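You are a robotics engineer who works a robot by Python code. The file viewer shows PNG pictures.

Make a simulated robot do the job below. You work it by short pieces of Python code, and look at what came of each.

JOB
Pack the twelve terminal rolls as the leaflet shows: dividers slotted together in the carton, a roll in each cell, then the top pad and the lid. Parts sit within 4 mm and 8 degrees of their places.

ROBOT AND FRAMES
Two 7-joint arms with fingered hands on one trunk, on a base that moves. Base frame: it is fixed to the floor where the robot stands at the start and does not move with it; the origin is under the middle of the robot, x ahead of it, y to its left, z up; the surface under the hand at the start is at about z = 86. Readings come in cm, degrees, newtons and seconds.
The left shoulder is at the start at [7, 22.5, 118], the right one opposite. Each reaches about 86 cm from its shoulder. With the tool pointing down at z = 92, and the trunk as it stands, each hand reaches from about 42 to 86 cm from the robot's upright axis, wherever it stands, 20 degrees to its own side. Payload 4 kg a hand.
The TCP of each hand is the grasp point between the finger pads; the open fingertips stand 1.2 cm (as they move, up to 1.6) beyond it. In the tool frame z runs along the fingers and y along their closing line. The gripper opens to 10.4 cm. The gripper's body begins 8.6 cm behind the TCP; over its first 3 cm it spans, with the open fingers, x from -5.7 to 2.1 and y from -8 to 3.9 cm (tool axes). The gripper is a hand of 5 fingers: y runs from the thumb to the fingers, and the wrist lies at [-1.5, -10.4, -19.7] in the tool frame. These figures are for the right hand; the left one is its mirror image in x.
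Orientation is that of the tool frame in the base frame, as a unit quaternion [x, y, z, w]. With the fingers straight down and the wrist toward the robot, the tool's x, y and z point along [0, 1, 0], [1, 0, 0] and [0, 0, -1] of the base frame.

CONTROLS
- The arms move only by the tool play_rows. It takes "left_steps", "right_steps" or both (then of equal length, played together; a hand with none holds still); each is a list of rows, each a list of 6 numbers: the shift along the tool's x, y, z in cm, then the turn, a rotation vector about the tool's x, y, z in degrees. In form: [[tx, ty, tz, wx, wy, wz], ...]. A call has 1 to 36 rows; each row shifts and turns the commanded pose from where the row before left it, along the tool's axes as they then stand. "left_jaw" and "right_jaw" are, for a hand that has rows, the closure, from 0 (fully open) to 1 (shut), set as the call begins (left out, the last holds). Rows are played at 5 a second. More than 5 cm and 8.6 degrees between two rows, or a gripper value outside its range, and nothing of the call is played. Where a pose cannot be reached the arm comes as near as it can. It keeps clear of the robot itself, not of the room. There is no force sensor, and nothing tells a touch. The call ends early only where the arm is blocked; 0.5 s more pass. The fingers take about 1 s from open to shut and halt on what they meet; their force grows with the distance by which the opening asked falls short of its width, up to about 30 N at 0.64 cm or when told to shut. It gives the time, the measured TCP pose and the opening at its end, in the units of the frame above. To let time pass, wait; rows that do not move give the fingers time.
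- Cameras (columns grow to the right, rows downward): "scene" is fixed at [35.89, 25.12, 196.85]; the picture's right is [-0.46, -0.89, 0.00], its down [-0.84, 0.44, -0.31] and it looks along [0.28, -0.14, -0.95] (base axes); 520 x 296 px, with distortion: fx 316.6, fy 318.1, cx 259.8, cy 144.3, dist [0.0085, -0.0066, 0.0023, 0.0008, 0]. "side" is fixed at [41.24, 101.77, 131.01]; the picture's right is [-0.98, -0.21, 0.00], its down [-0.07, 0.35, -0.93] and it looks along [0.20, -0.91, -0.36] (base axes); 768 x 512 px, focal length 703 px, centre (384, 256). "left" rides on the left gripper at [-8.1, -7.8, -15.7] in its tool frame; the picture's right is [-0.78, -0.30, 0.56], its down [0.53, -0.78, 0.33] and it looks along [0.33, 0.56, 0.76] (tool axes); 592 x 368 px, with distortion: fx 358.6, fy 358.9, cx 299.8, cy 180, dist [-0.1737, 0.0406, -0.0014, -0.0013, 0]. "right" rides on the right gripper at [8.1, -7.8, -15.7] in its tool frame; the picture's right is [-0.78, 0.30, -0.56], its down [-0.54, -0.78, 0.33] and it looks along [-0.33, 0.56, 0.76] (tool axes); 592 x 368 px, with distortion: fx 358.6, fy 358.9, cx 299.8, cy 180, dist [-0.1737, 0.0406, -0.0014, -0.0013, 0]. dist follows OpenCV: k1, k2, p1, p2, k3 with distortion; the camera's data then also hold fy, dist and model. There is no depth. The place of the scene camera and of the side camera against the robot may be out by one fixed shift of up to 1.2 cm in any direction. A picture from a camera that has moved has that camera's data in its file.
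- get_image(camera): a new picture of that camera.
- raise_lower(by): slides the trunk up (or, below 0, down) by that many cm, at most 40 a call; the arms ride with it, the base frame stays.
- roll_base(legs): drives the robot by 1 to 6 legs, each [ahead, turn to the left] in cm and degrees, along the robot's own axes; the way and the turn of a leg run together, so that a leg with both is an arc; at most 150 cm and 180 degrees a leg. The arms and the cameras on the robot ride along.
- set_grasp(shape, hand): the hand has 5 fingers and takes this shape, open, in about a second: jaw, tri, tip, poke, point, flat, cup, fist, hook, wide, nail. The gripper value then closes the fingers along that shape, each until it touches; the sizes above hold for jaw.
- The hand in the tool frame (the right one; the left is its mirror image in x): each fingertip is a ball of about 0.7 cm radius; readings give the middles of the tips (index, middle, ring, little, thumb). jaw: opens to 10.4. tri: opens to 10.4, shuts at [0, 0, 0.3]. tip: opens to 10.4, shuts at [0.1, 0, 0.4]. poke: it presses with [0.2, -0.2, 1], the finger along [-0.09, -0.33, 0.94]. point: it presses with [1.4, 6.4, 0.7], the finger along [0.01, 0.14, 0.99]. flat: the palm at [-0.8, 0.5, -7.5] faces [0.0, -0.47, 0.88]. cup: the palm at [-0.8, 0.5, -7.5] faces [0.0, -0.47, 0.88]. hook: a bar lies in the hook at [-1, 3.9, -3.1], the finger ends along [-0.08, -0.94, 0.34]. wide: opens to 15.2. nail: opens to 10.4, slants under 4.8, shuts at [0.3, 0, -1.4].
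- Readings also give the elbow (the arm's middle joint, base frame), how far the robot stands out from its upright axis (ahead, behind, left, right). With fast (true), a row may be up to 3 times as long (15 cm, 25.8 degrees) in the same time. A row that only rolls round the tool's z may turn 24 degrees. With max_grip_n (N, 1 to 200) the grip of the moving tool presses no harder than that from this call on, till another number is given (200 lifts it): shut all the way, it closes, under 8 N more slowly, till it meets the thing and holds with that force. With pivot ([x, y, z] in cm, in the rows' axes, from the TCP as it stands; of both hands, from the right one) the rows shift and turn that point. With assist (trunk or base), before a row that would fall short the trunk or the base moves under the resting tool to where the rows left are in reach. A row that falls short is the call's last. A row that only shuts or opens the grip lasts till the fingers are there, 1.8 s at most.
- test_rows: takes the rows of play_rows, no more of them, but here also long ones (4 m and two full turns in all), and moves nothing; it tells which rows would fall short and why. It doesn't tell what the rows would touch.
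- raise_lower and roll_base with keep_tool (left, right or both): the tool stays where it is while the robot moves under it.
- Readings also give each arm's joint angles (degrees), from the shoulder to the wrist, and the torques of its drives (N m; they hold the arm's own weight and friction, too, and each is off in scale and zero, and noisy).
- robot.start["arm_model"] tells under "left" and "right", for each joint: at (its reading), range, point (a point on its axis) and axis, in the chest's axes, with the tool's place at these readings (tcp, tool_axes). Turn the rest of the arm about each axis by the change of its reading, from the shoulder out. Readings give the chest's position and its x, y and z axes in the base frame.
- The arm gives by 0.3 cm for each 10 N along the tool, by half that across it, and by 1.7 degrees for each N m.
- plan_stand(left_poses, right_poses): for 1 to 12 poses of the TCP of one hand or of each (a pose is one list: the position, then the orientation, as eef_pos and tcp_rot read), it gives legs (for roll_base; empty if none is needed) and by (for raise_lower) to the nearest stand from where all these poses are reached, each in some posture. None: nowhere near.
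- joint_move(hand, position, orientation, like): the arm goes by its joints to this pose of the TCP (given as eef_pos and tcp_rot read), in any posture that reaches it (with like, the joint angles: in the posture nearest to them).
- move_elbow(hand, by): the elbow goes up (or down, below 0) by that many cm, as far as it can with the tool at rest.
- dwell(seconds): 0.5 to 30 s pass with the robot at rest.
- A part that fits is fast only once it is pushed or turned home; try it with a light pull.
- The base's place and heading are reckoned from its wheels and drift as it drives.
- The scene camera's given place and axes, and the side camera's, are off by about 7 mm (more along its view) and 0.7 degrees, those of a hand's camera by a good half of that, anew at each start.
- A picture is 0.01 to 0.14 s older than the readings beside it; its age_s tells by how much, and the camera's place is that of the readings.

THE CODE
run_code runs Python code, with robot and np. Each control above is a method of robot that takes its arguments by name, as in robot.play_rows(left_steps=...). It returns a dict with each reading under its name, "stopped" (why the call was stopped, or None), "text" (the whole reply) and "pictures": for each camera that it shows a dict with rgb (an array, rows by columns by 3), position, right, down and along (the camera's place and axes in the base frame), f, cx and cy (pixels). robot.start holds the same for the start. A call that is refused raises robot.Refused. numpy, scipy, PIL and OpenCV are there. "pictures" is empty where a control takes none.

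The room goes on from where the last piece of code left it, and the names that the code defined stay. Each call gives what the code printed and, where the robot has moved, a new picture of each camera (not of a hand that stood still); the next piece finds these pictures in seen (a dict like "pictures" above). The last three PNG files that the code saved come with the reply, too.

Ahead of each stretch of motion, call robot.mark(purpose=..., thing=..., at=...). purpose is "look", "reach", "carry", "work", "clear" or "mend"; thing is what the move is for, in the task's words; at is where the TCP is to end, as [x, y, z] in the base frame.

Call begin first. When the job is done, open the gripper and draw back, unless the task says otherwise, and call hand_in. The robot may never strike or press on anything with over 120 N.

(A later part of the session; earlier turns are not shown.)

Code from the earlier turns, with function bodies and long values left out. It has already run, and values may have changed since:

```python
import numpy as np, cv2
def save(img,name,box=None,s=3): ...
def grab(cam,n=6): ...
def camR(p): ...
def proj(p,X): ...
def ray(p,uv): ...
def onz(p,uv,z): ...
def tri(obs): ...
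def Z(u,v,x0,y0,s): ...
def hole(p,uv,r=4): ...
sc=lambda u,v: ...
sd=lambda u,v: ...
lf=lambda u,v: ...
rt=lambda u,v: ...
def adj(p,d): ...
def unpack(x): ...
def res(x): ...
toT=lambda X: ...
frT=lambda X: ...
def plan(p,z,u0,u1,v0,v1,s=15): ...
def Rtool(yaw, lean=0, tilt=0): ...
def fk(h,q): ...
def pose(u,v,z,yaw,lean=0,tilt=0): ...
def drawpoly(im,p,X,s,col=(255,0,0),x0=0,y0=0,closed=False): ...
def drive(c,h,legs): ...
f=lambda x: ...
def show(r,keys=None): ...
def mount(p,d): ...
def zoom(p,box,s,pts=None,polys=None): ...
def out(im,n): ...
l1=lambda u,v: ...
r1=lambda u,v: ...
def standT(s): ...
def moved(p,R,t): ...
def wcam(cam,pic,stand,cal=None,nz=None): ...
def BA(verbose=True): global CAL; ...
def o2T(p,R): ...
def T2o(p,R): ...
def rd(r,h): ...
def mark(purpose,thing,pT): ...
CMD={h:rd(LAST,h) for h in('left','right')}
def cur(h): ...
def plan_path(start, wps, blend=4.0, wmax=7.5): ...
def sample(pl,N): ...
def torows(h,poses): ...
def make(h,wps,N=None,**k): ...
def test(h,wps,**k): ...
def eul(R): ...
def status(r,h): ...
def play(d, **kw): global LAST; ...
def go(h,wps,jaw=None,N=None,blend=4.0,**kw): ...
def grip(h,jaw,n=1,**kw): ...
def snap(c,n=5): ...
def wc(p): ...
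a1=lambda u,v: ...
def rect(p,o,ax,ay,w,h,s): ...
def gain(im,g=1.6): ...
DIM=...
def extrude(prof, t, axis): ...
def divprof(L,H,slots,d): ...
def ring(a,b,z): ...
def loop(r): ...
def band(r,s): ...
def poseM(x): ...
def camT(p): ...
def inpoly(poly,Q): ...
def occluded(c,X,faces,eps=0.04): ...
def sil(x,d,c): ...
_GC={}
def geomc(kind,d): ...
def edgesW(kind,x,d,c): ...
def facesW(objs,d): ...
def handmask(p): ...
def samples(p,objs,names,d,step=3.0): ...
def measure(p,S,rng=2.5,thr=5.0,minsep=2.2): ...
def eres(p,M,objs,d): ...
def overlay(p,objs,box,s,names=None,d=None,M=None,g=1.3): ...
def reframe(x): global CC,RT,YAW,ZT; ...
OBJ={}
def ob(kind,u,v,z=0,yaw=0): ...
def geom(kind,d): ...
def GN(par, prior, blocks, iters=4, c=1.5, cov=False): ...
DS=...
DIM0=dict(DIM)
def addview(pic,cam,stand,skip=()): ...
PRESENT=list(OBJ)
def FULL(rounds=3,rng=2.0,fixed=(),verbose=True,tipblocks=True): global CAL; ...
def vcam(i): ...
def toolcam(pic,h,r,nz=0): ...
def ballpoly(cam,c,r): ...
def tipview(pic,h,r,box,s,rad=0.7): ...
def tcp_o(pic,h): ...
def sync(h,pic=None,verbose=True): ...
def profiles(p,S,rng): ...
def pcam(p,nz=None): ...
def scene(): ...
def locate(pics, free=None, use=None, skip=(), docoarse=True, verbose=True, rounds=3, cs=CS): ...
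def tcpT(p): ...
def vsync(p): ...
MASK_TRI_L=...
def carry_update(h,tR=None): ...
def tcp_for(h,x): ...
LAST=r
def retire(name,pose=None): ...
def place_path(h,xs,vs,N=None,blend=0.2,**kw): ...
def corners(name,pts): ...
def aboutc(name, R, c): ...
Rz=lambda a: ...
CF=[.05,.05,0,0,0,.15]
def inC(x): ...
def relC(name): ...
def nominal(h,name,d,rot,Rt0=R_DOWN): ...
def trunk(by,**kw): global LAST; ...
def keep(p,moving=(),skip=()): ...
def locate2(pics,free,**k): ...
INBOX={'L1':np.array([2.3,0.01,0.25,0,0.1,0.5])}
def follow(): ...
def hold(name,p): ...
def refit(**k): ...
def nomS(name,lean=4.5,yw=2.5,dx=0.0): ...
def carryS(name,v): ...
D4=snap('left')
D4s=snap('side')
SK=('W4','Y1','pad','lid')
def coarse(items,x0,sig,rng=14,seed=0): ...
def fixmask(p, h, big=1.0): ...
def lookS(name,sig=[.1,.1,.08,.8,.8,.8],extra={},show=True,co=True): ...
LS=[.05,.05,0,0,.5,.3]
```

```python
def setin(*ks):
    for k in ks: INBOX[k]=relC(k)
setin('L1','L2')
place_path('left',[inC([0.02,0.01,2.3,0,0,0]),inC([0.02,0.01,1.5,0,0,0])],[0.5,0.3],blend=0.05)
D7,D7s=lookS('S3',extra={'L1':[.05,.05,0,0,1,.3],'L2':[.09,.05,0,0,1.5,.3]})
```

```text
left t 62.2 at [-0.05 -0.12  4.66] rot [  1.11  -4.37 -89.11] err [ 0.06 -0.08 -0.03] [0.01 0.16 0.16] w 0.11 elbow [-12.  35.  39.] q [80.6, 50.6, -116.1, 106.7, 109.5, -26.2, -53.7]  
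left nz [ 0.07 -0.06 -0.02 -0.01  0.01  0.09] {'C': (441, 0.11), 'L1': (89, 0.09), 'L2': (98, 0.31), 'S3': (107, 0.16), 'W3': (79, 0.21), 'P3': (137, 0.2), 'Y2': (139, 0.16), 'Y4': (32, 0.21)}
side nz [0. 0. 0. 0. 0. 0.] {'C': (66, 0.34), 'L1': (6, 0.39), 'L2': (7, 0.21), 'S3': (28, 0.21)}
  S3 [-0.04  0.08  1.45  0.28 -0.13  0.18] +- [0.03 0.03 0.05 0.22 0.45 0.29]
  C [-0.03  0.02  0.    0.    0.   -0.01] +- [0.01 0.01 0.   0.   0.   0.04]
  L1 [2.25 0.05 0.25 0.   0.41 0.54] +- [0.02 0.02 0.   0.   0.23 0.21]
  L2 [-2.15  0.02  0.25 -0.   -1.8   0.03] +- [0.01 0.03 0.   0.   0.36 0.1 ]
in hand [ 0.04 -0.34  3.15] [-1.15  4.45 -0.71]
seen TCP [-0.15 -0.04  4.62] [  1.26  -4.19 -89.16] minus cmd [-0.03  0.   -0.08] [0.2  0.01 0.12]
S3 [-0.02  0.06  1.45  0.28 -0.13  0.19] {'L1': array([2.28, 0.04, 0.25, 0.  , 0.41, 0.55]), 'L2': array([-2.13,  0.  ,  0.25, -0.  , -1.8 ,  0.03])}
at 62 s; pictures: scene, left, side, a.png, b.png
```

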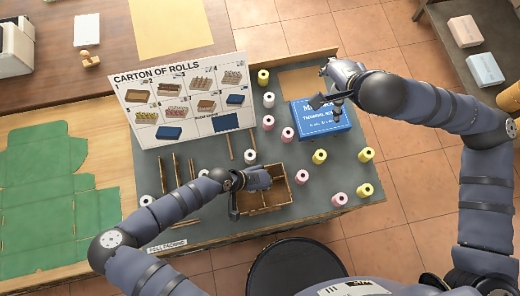

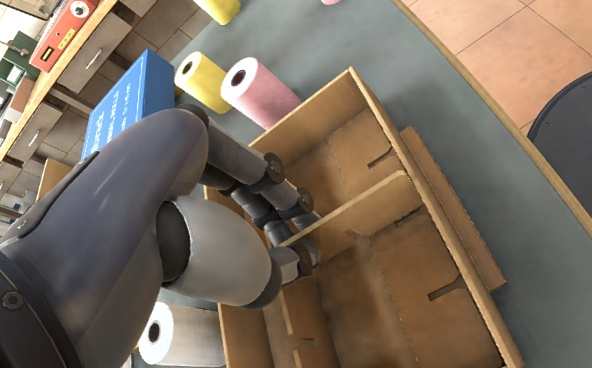

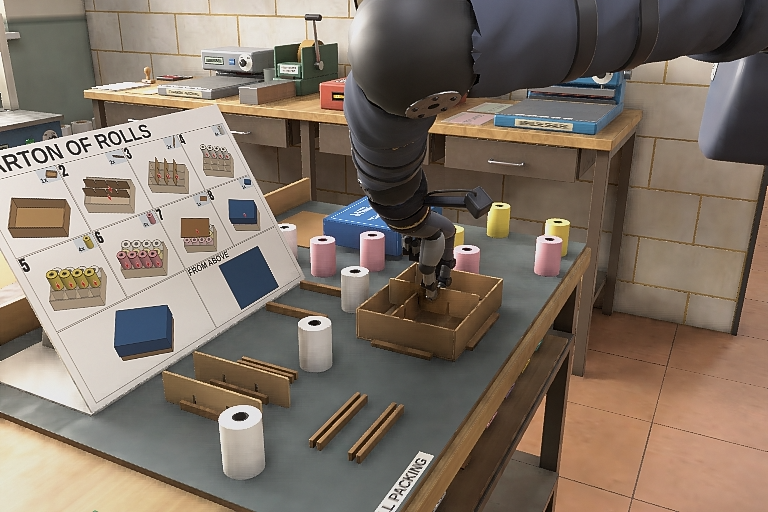

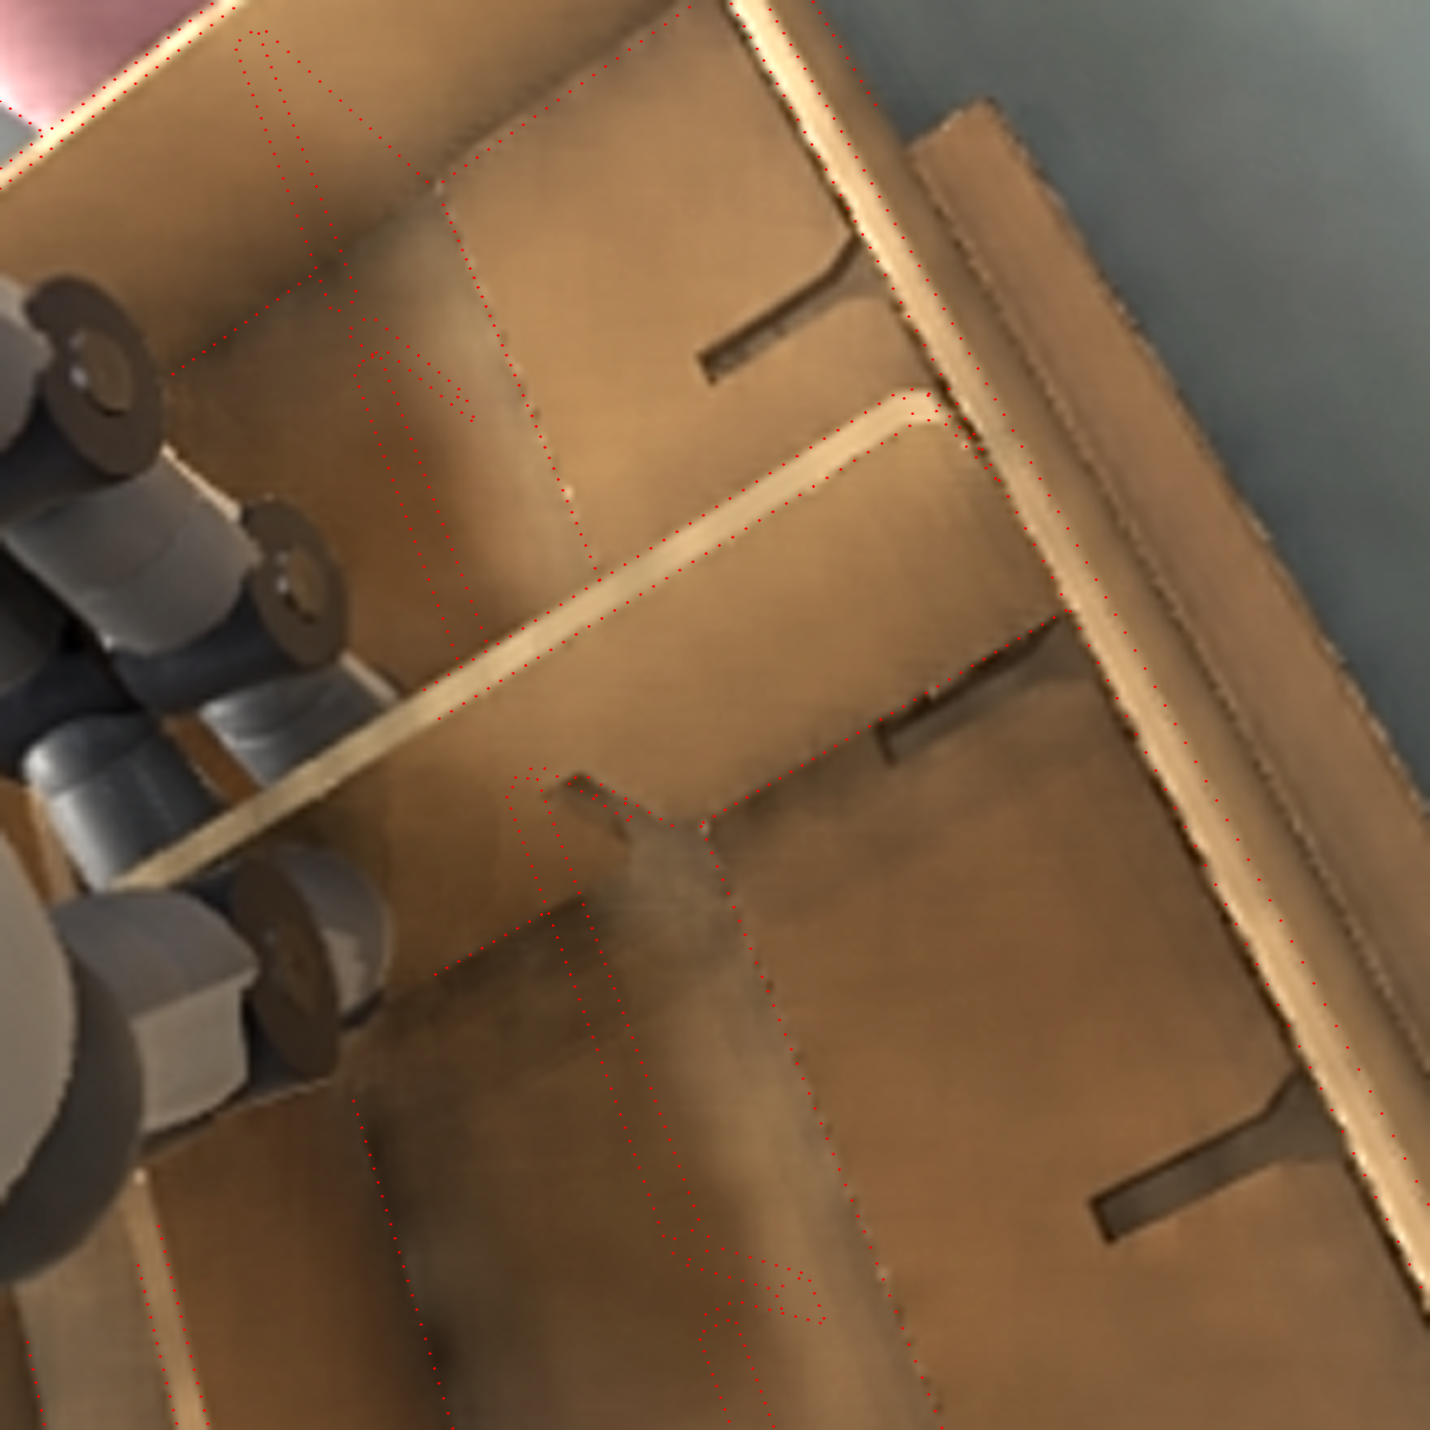

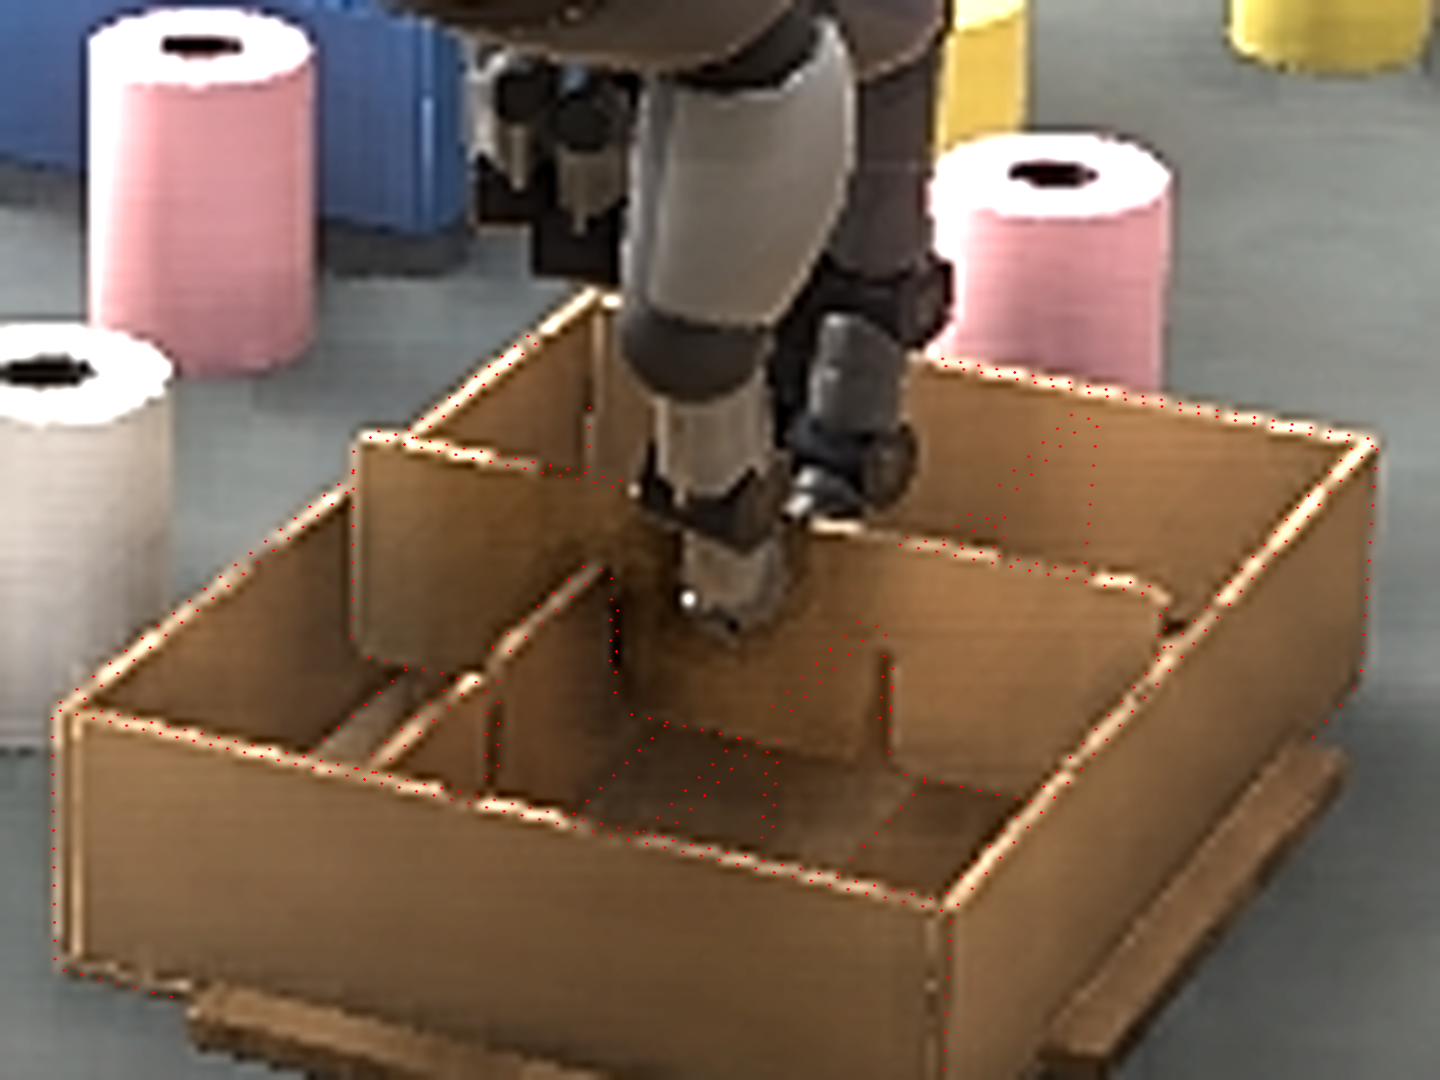

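```python
del INBOX['L2']; OBJ['L2']=('L',inC([-2.28,0,0.40,0,-90,0])); D7s['mask']=D7s['mask']
locate2([D7],free={'L2':[.15,.1,0,0.5,0,0.5]},skip=SK); print(relC('L2'))
out(overlay(pcam(D7),scene(),(260,60,540,368),4.7,g=1.1),'a.png')
# slot shape from the flat divider
Ro,to=poseM(OBJ['L2'][1]); 
out(gain(rect(pcam(D7),to+Ro@[0.15,6.2,4.1],Ro@[0,-1,0],Ro@[0,0,-1],3.2,2.8,300) if False else np.zeros((10,10,3),np.uint8)),'z.png')
def rectT(p,o,ax,ay,w,h,s):
    xx,yy=np.meshgrid(np.arange(0,w,1/s),np.arange(0,h,1/s))
    uv=proj(p,np.array(o)+xx.reshape(-1,1)*np.array(ax)+yy.reshape(-1,1)*np.array(ay)).reshape(xx.shape+(2,)).astype(np.float32)
    im=cv2.remap(p['rgb'],uv[...,0],uv[...,1],cv2.INTER_CUBIC)
    for x in np.arange(0,w,0.2): cv2.line(im,(int(x*s),0),(int(x*s),8),(255,0,0),1)
    for y in np.arange(0,h,0.2): cv2.line(im,(0,int(y*s)),(8,int(y*s)),(255,0,0),1)
    return im
out(gain(rectT(pcam(D7),to+Ro@[0.15,5.6,4.0],Ro@[0,-1,0],Ro@[0,0,-1],2.0,2.6,300),1.6),'b.png')
```

```text
left nz [ 0.07 -0.06 -0.02 -0.    0.01  0.09] {'C': (358, 0.1), 'L1': (89, 0.08), 'L2': (153, 0.14), 'S3': (108, 0.16), 'W3': (79, 0.22), 'P3': (137, 0.2), 'Y2': (139, 0.16), 'Y4': (32, 0.21)}
  L2 [ -2.4    0.05   0.4    0.21 -90.    -0.01] +- [0.01 0.01 0.   0.14 0.   0.1 ]
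[ -2.37   0.03   0.4    0.22 -90.    -0.01]
at 62 s; pictures: a.png, z.png, b.png
```

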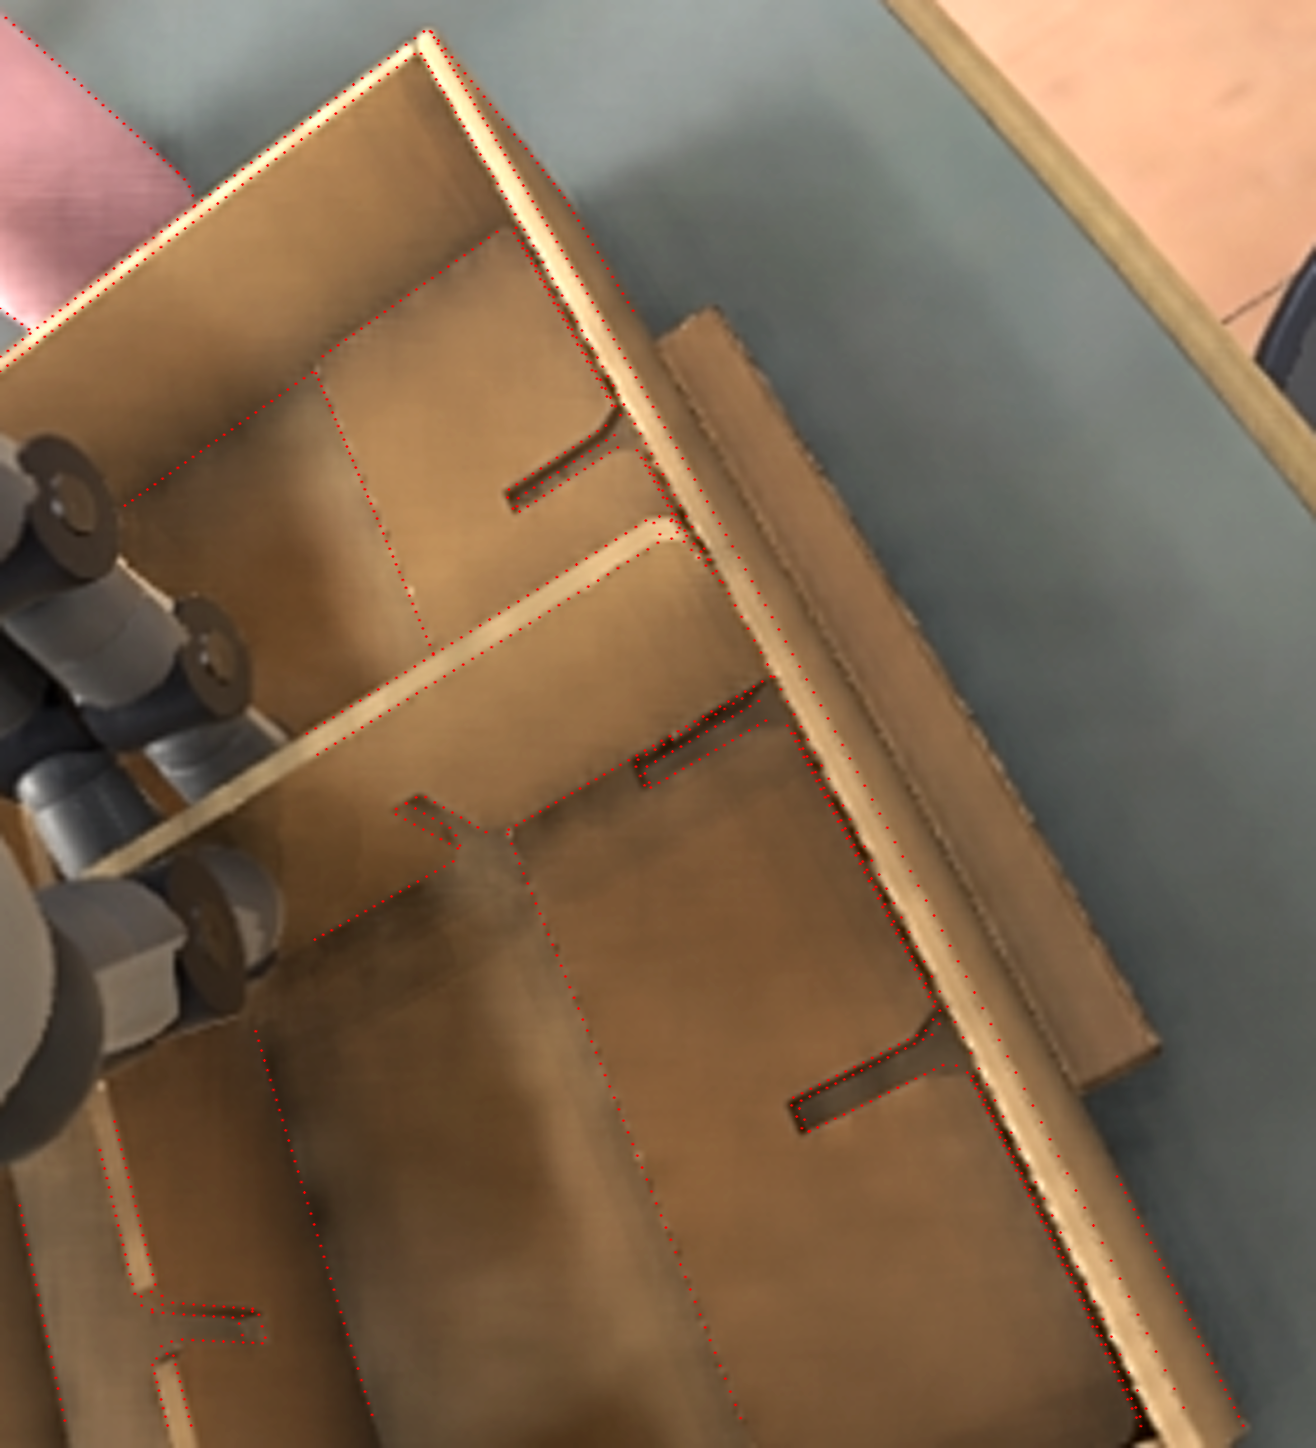

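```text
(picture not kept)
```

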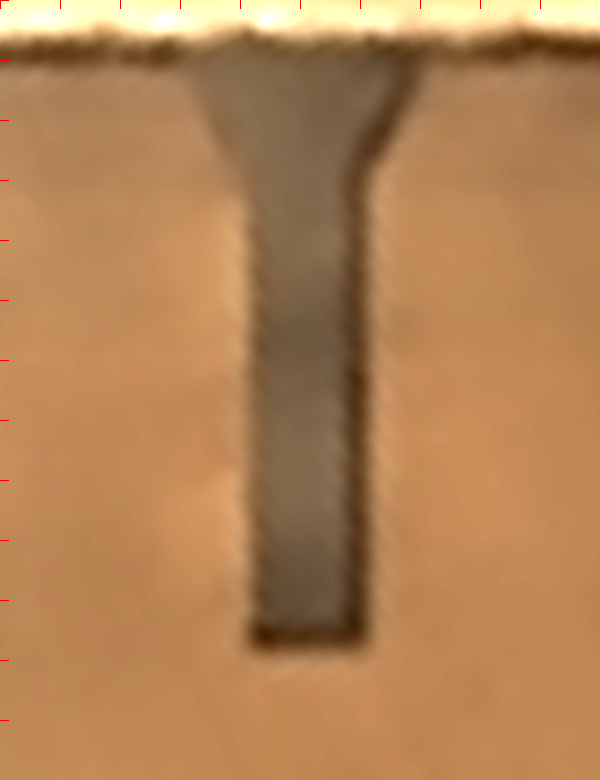

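```python
def divprof(L,H,slots,d):
    c=d['ch'];w=d['sw']/2; pr=[(-L/2,c),(-L/2+c,0),(L/2-c,0),(L/2,c),(L/2,H-c),(L/2-c,H)]
    for s in slots[::-1]: pr+=[(s+w+0.2,H),(s+w,H-0.38),(s+w,H-1.95),(s-w,H-1.95),(s-w,H-0.38),(s-w-0.2,H)]
    return pr+[(-L/2+c,H),(-L/2,H-c)]
DIM['sw']=0.4; DIM0['sw']=0.4; DS['sw']=0.01; _GC.clear()
setin('L1','L2'); INBOX['L1'][4]=0.1
xs=OBJ['S3o'][1].copy(); xs[3:5]=0; print(xs)
mark('mend','short divider',tcp_for('left',xs)[0])
a=tcp_for('left',inC([0.0,0.04,2.6,0,0,0.1])); b=tcp_for('left',inC([0.0,0.04,4.6,0,0,0.1])); e=tcp_for('left',xs+[0,0,1.5,0,0,0])
go('left',[a+(0.5,0.05),b+(0.6,0.3),(b[0]+[0,0,3.6],b[1],2,1.5),(e[0]+[0,0,6.6],e[1],4,1.2),(e[0]+[0,0,1.2],e[1],2,0.3),e+(0.6,)])
carry_update('left')
E1=snap('left'); E1s=snap('side'); E1['mask']=MASK_TRI_L; fixmask(E1s,'left')
locate2([E1,E1s],free={'S3':[.1,.1,.08,.8,.8,.8]},skip=SK+('L2',)); hold('S3',E1); vsync(E1); print(OBJ['S3'][1]-xs)
out(overlay(pcam(E1),scene(),(250,100,520,368),5,g=1.1),'a.png')
out(overlay(pcam(E1s),scene(),(190,260,500,420),5,names=['S3','L1','C']),'b.png')
```

```text
[12.01 22.17  0.    0.    0.    0.13]
left t 66.7 at [11.96 22.12  4.39] rot [  1.01  -4.5  -89.1 ] err [ 0.04  0.05 -0.27] [-0.04  0.12  0.09] w 0.11 elbow [-14.  36.  37.] q [73.4, 54.6, -101.9, 61.6, 140.7, -63.0, -102.7]  
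left nz [ 0.03  0.01  0.04 -0.02 -0.01 -0.08] {'C': (82, 0.25), 'L1': (7, 0.28), 'S2': (211, 0.1), 'S3': (126, 0.1), 'W2': (151, 0.15), 'W3': (159, 0.18), 'P1': (143, 0.16), 'P2': (54, 0.13)}
side nz [0. 0. 0. 0. 0. 0.] {'S3': (44, 0.12)}
  S3 [12.03 22.27  1.27  0.05  0.38  0.02] +- [0.03 0.02 0.04 0.19 0.37 0.23]
in hand [ 0.02 -0.36  3.15] [-1.45  4.62 -0.91]
seen TCP [11.95 22.17  4.43] [  1.03  -4.58 -89.1 ] minus cmd [ 0.04  0.1  -0.23] [-0.12  0.09  0.1 ]
[ 0.02  0.1   1.27  0.05  0.38 -0.11]
at 67 s; pictures: scene, left, side, a.png, b.png
```

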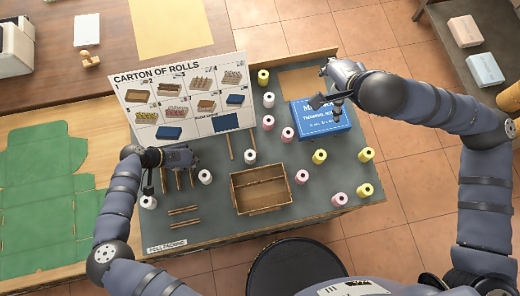

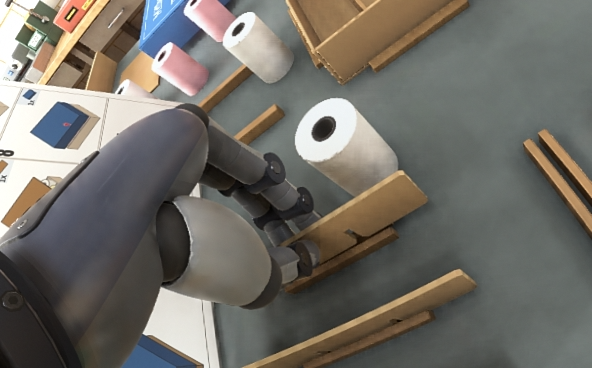

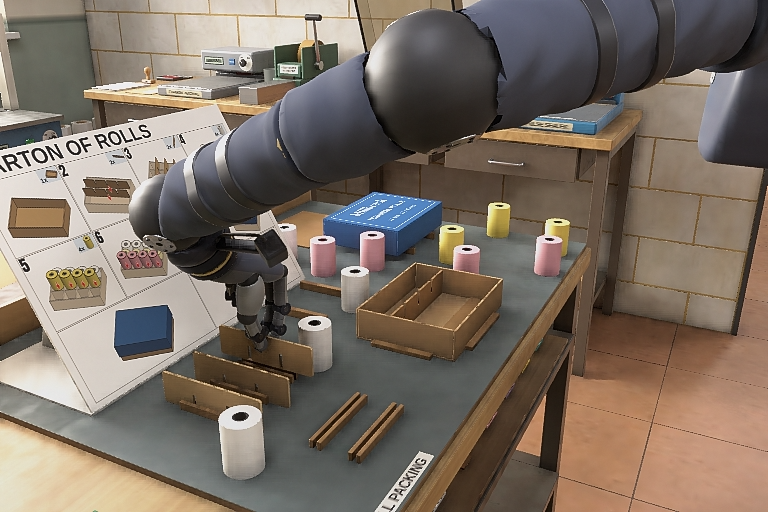

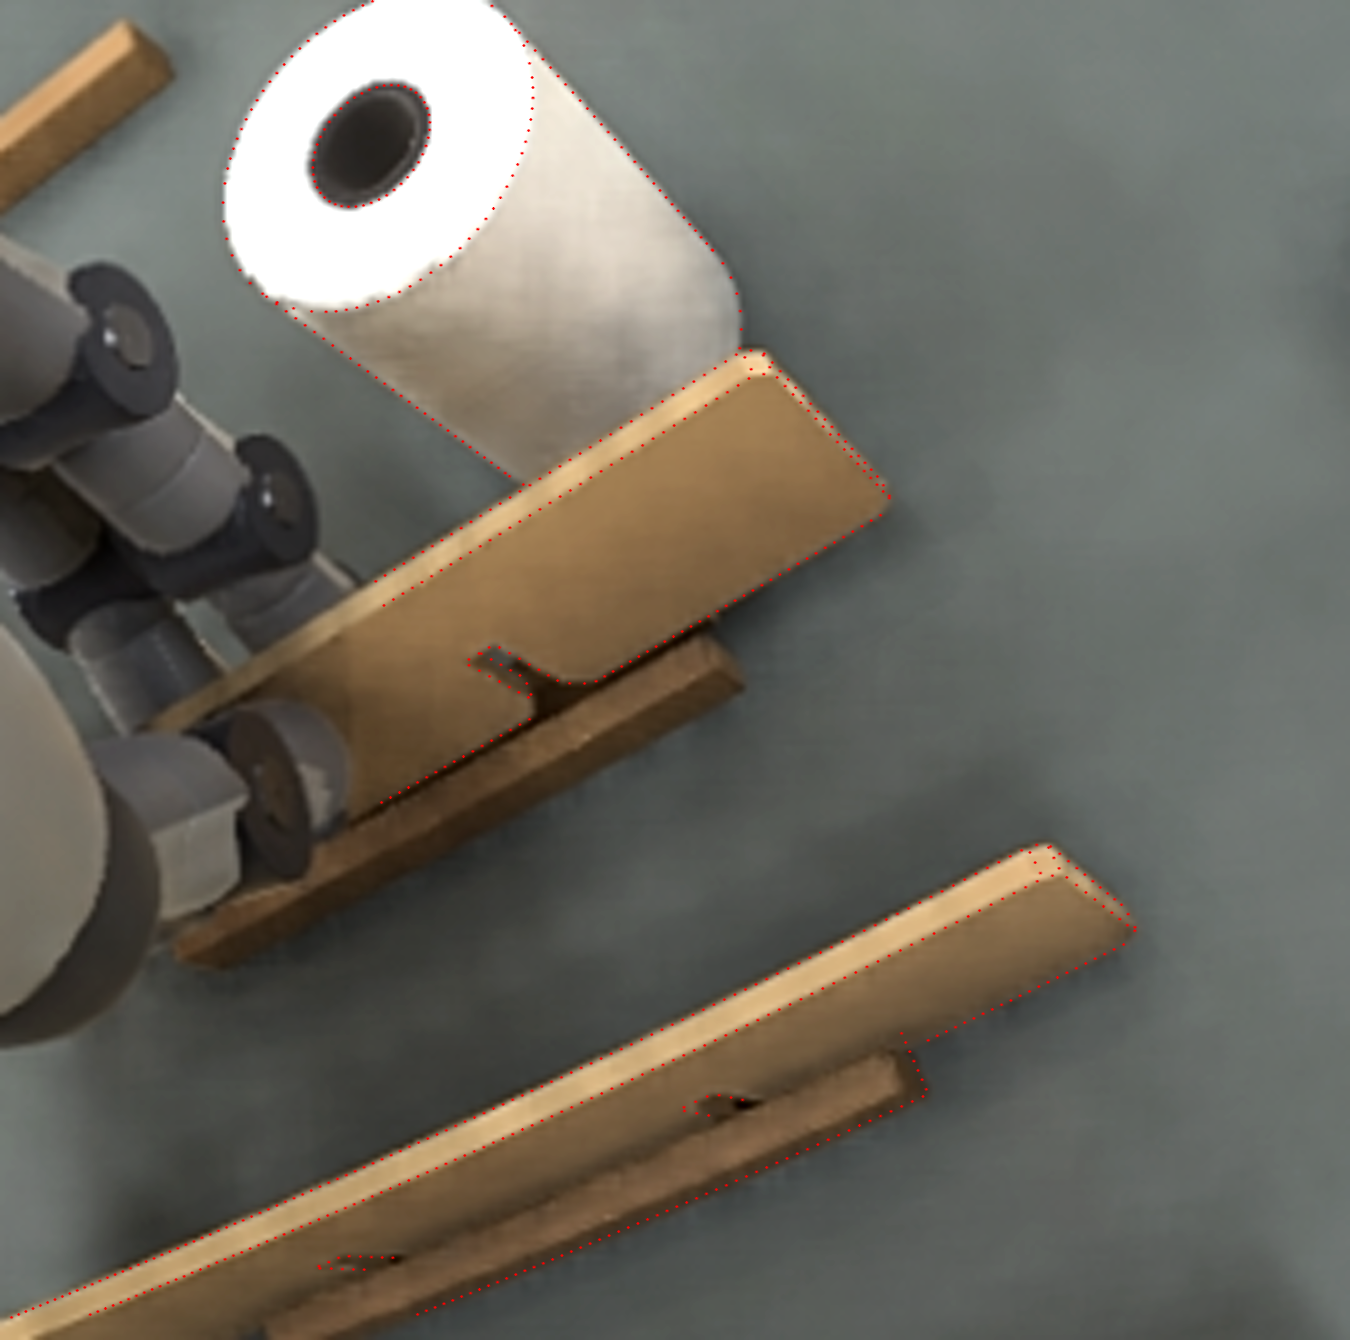

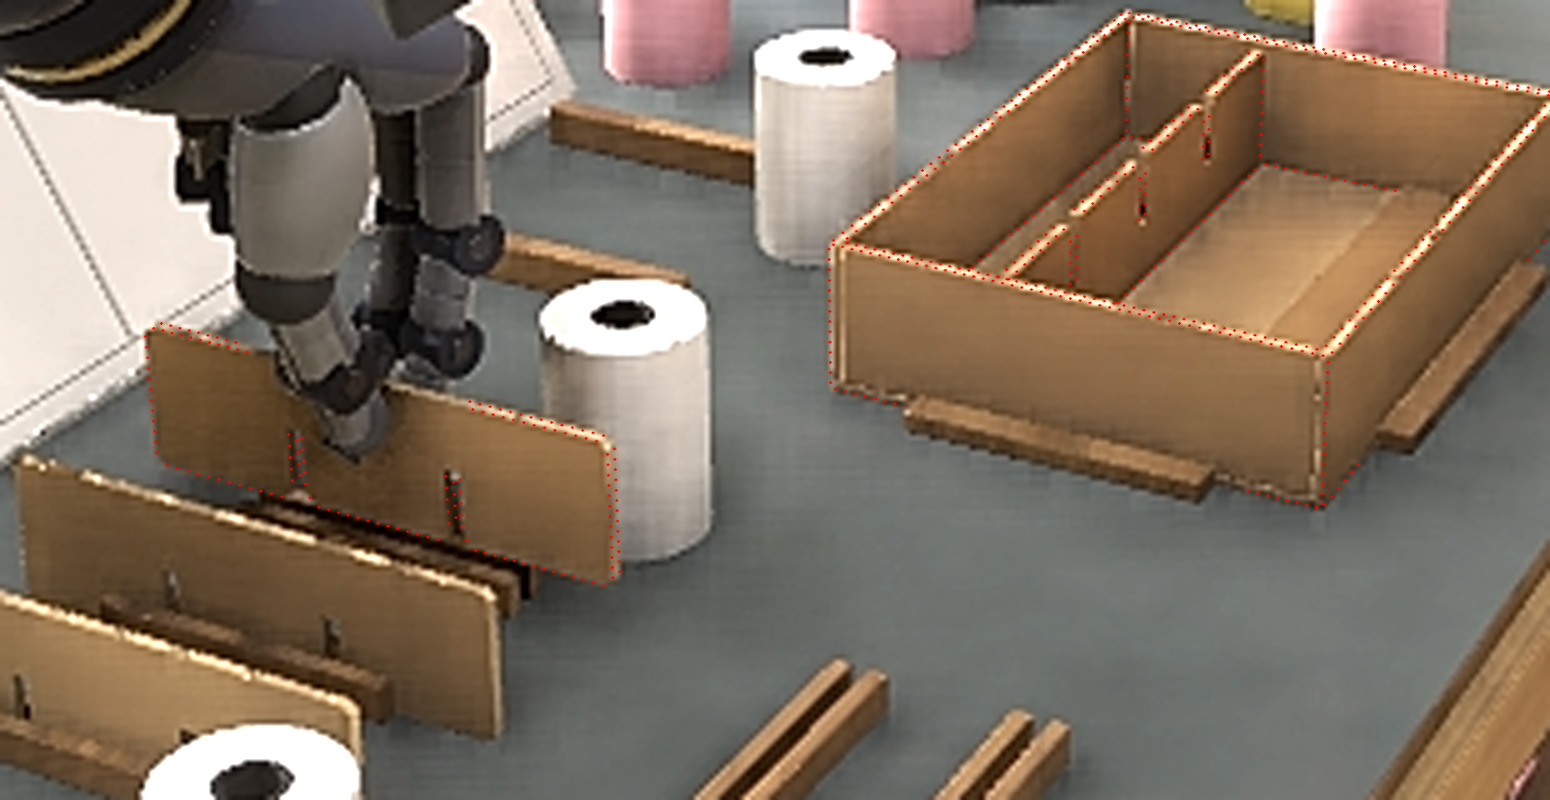

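```python
place_path('left',[xs+[0,-0.01,1.05,0,0,0],xs+[0,-0.01,0.1,0,0,0]],[0.15,0.35],blend=0.05)
E2=snap('left'); E2s=snap('side'); E2['mask']=MASK_TRI_L; fixmask(E2s,'left'); PRESENT.append('bS3')
locate2([E2,E2s],free={'S3':[.1,.15,.3,2,1,1]},skip=SK+('L2',)); hold('S3',E2); vsync(E2); print(OBJ['S3'][1]-xs)
out(overlay(pcam(E2),scene(),(250,100,520,368),5,g=1.1),'a.png')
```

```text
left t 67.9 at [12.   21.94  3.35] rot [  1.39  -4.8  -89.12] err [ 0.09 -0.12  0.09] [-0.17  0.02 -0.1 ] w 0.09 elbow [-14.  36.  37.] q [71.7, 54.0, -101.2, 60.7, 140.9, -62.2, -104.0]  
left nz [-0.06  0.08 -0.06 -0.1   0.03 -0.  ] {'C': (71, 0.34), 'S2': (220, 0.09), 'S3': (97, 0.14), 'W2': (163, 0.16), 'W3': (158, 0.2), 'P1': (145, 0.15), 'P2': (33, 0.19)}
side nz [0. 0. 0. 0. 0. 0.] {'S3': (18, 0.21)}
  S3 [12.02 22.21  0.29 -0.39 -0.27 -0.1 ] +- [0.04 0.04 0.08 0.3  0.46 0.29]
in hand [ 0.01 -0.41  3.01] [-1.28  4.3  -1.07]
seen TCP [11.93 22.05  3.32] [  1.51  -4.71 -89.1 ] minus cmd [ 0.01 -0.01  0.06] [-0.08 -0.1  -0.08]
[ 0.    0.04  0.29 -0.39 -0.27 -0.23]
at 68 s; pictures: scene, left, side, a.png
```

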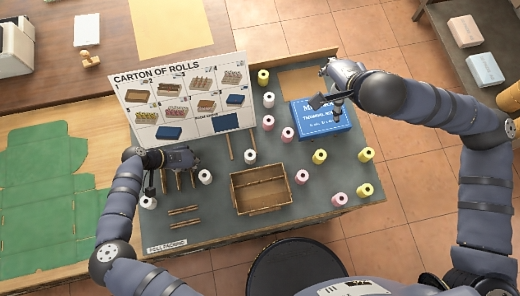

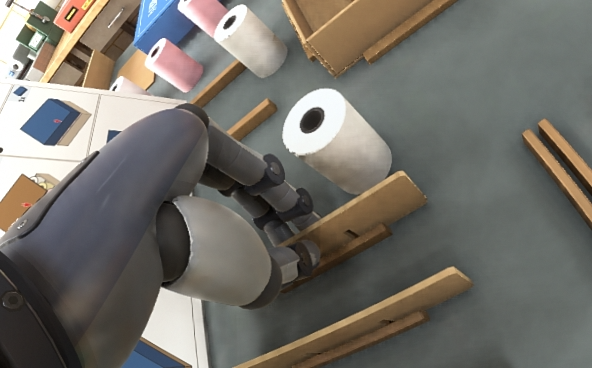

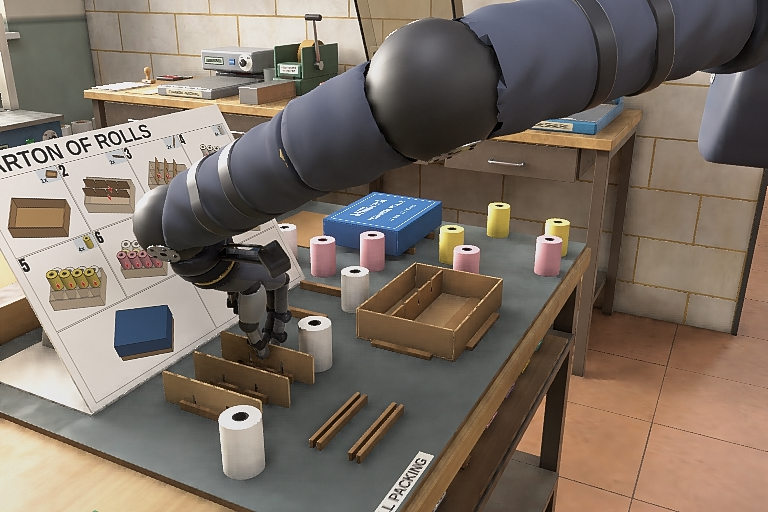

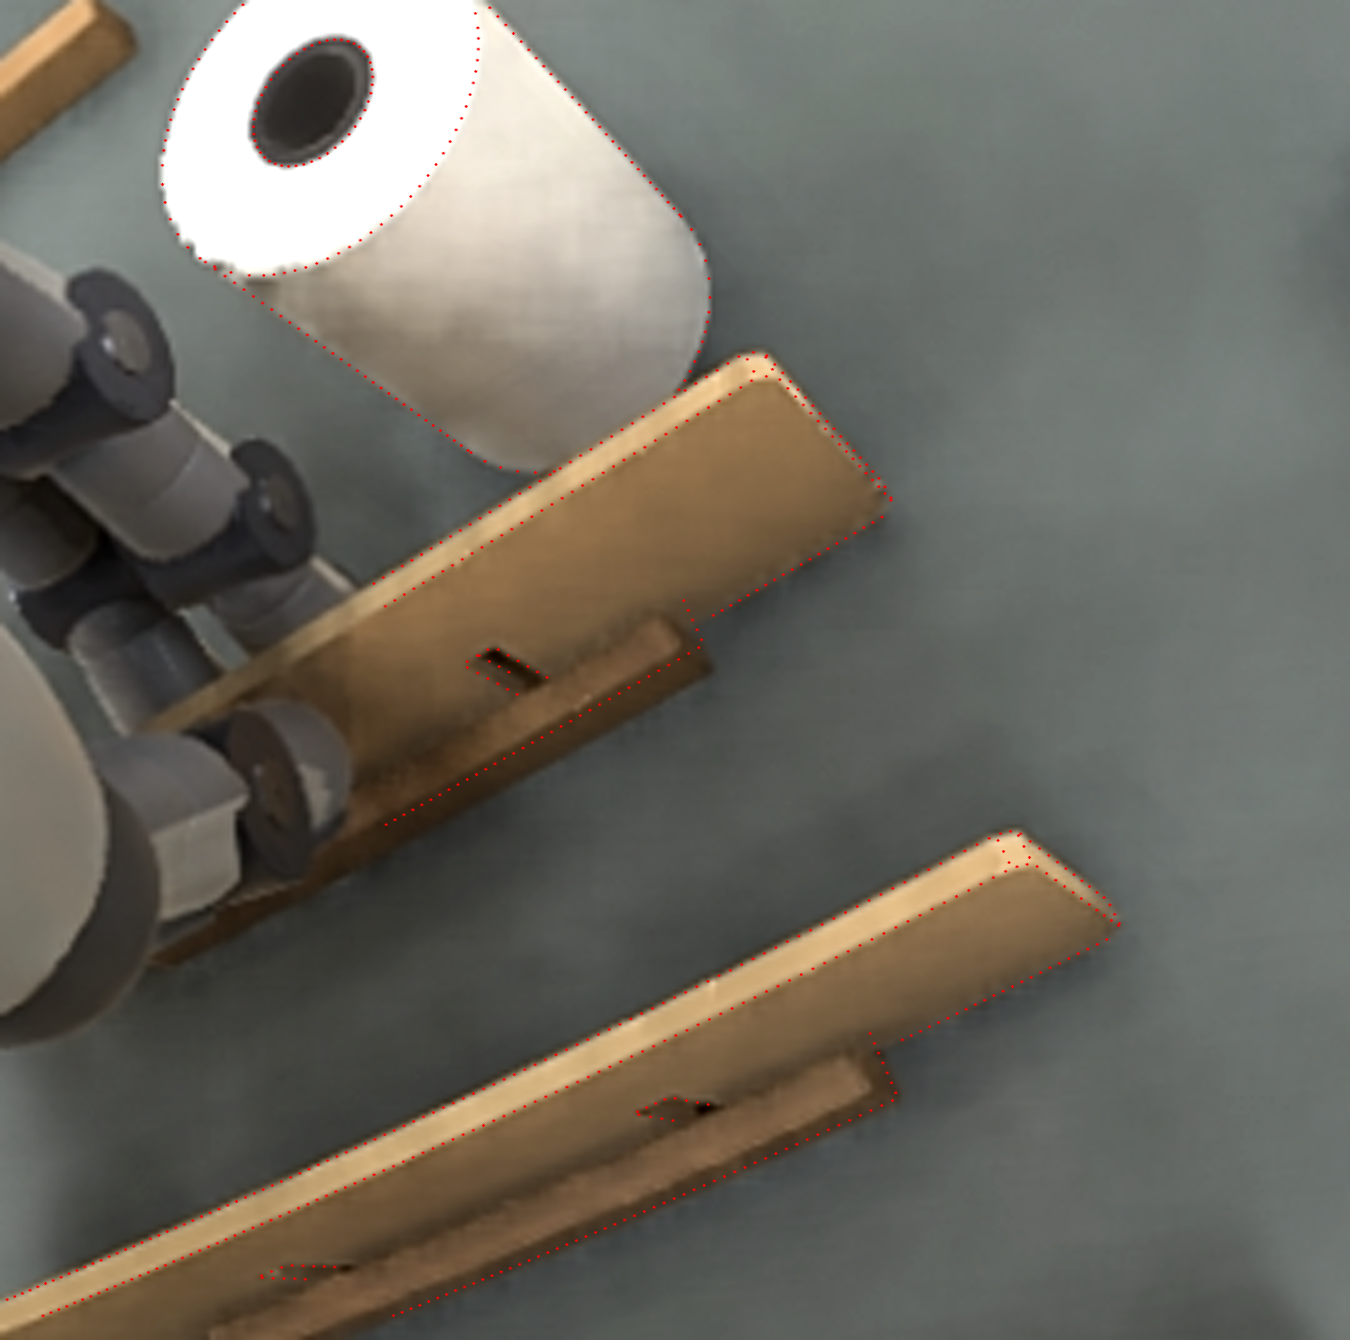

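```python
grip('left',0.8,n=1); OBJ['S3']=('S',xs.copy())
mark('mend','fallen long divider',[-1,-2.3,11])
r=robot.set_grasp(shape='nail',hand='right'); LAST=r; print(r['right_fingertips'],r['right_gripper_width'])
CMD['right']=rd(r,'right'); print(cur('right')[0])
wp=[([0,-4,17],Rtool(0),4.5,5),([0,-2.3,10.5],None,3)]
go('right',wp,jaw=0.56); print(LAST['right_fingertips'])
F1=snap('right'); F1s=snap('side')
out(gain(zoom(F1,(150,60,450,368),4.5),1.2),'a.png')
out(gain(zoom(F1s,(350,150,510,330),8),1.3),'b.png')
```

```text
left t 69.4 at [12.02 21.95  3.38] rot [  1.72  -4.64 -89.13] err [ 0.09 -0.09  0.06] [ 0.08 -0.21 -0.01] w 2.12 elbow [-14.  36.  37.] q [71.8, 54.1, -101.2, 60.7, 140.9, -62.1, -104.0]  
[[0.09, 5.8, 0.36], [-0.93, -0.27, -4.5], [-2.49, -0.68, -5.2], [-3.8, -0.9, -5.74], [0.02, -5.83, 0.19]] 10.34
[ 10.44 -18.28  43.65]
right t 73.4 at [-0.14 -2.36 10.2 ] rot [-0.41  0.03 -0.13] err [-0.14 -0.06 -0.3 ] [-0.41  0.03 -0.13] w 4.59 elbow [ -6. -34.  34.] q [73.7, 2.2, -101.3, 104.9, -144.6, 92.8, -75.2]  
[[0.09, 3.05, -1.32], [-0.77, -0.36, -4.72], [-2.51, -0.74, -5.48], [-3.66, -0.88, -6.19], [0.04, -3.1, -1.44]]
at 73 s; pictures: scene, right, left, side, a.png, b.png
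```

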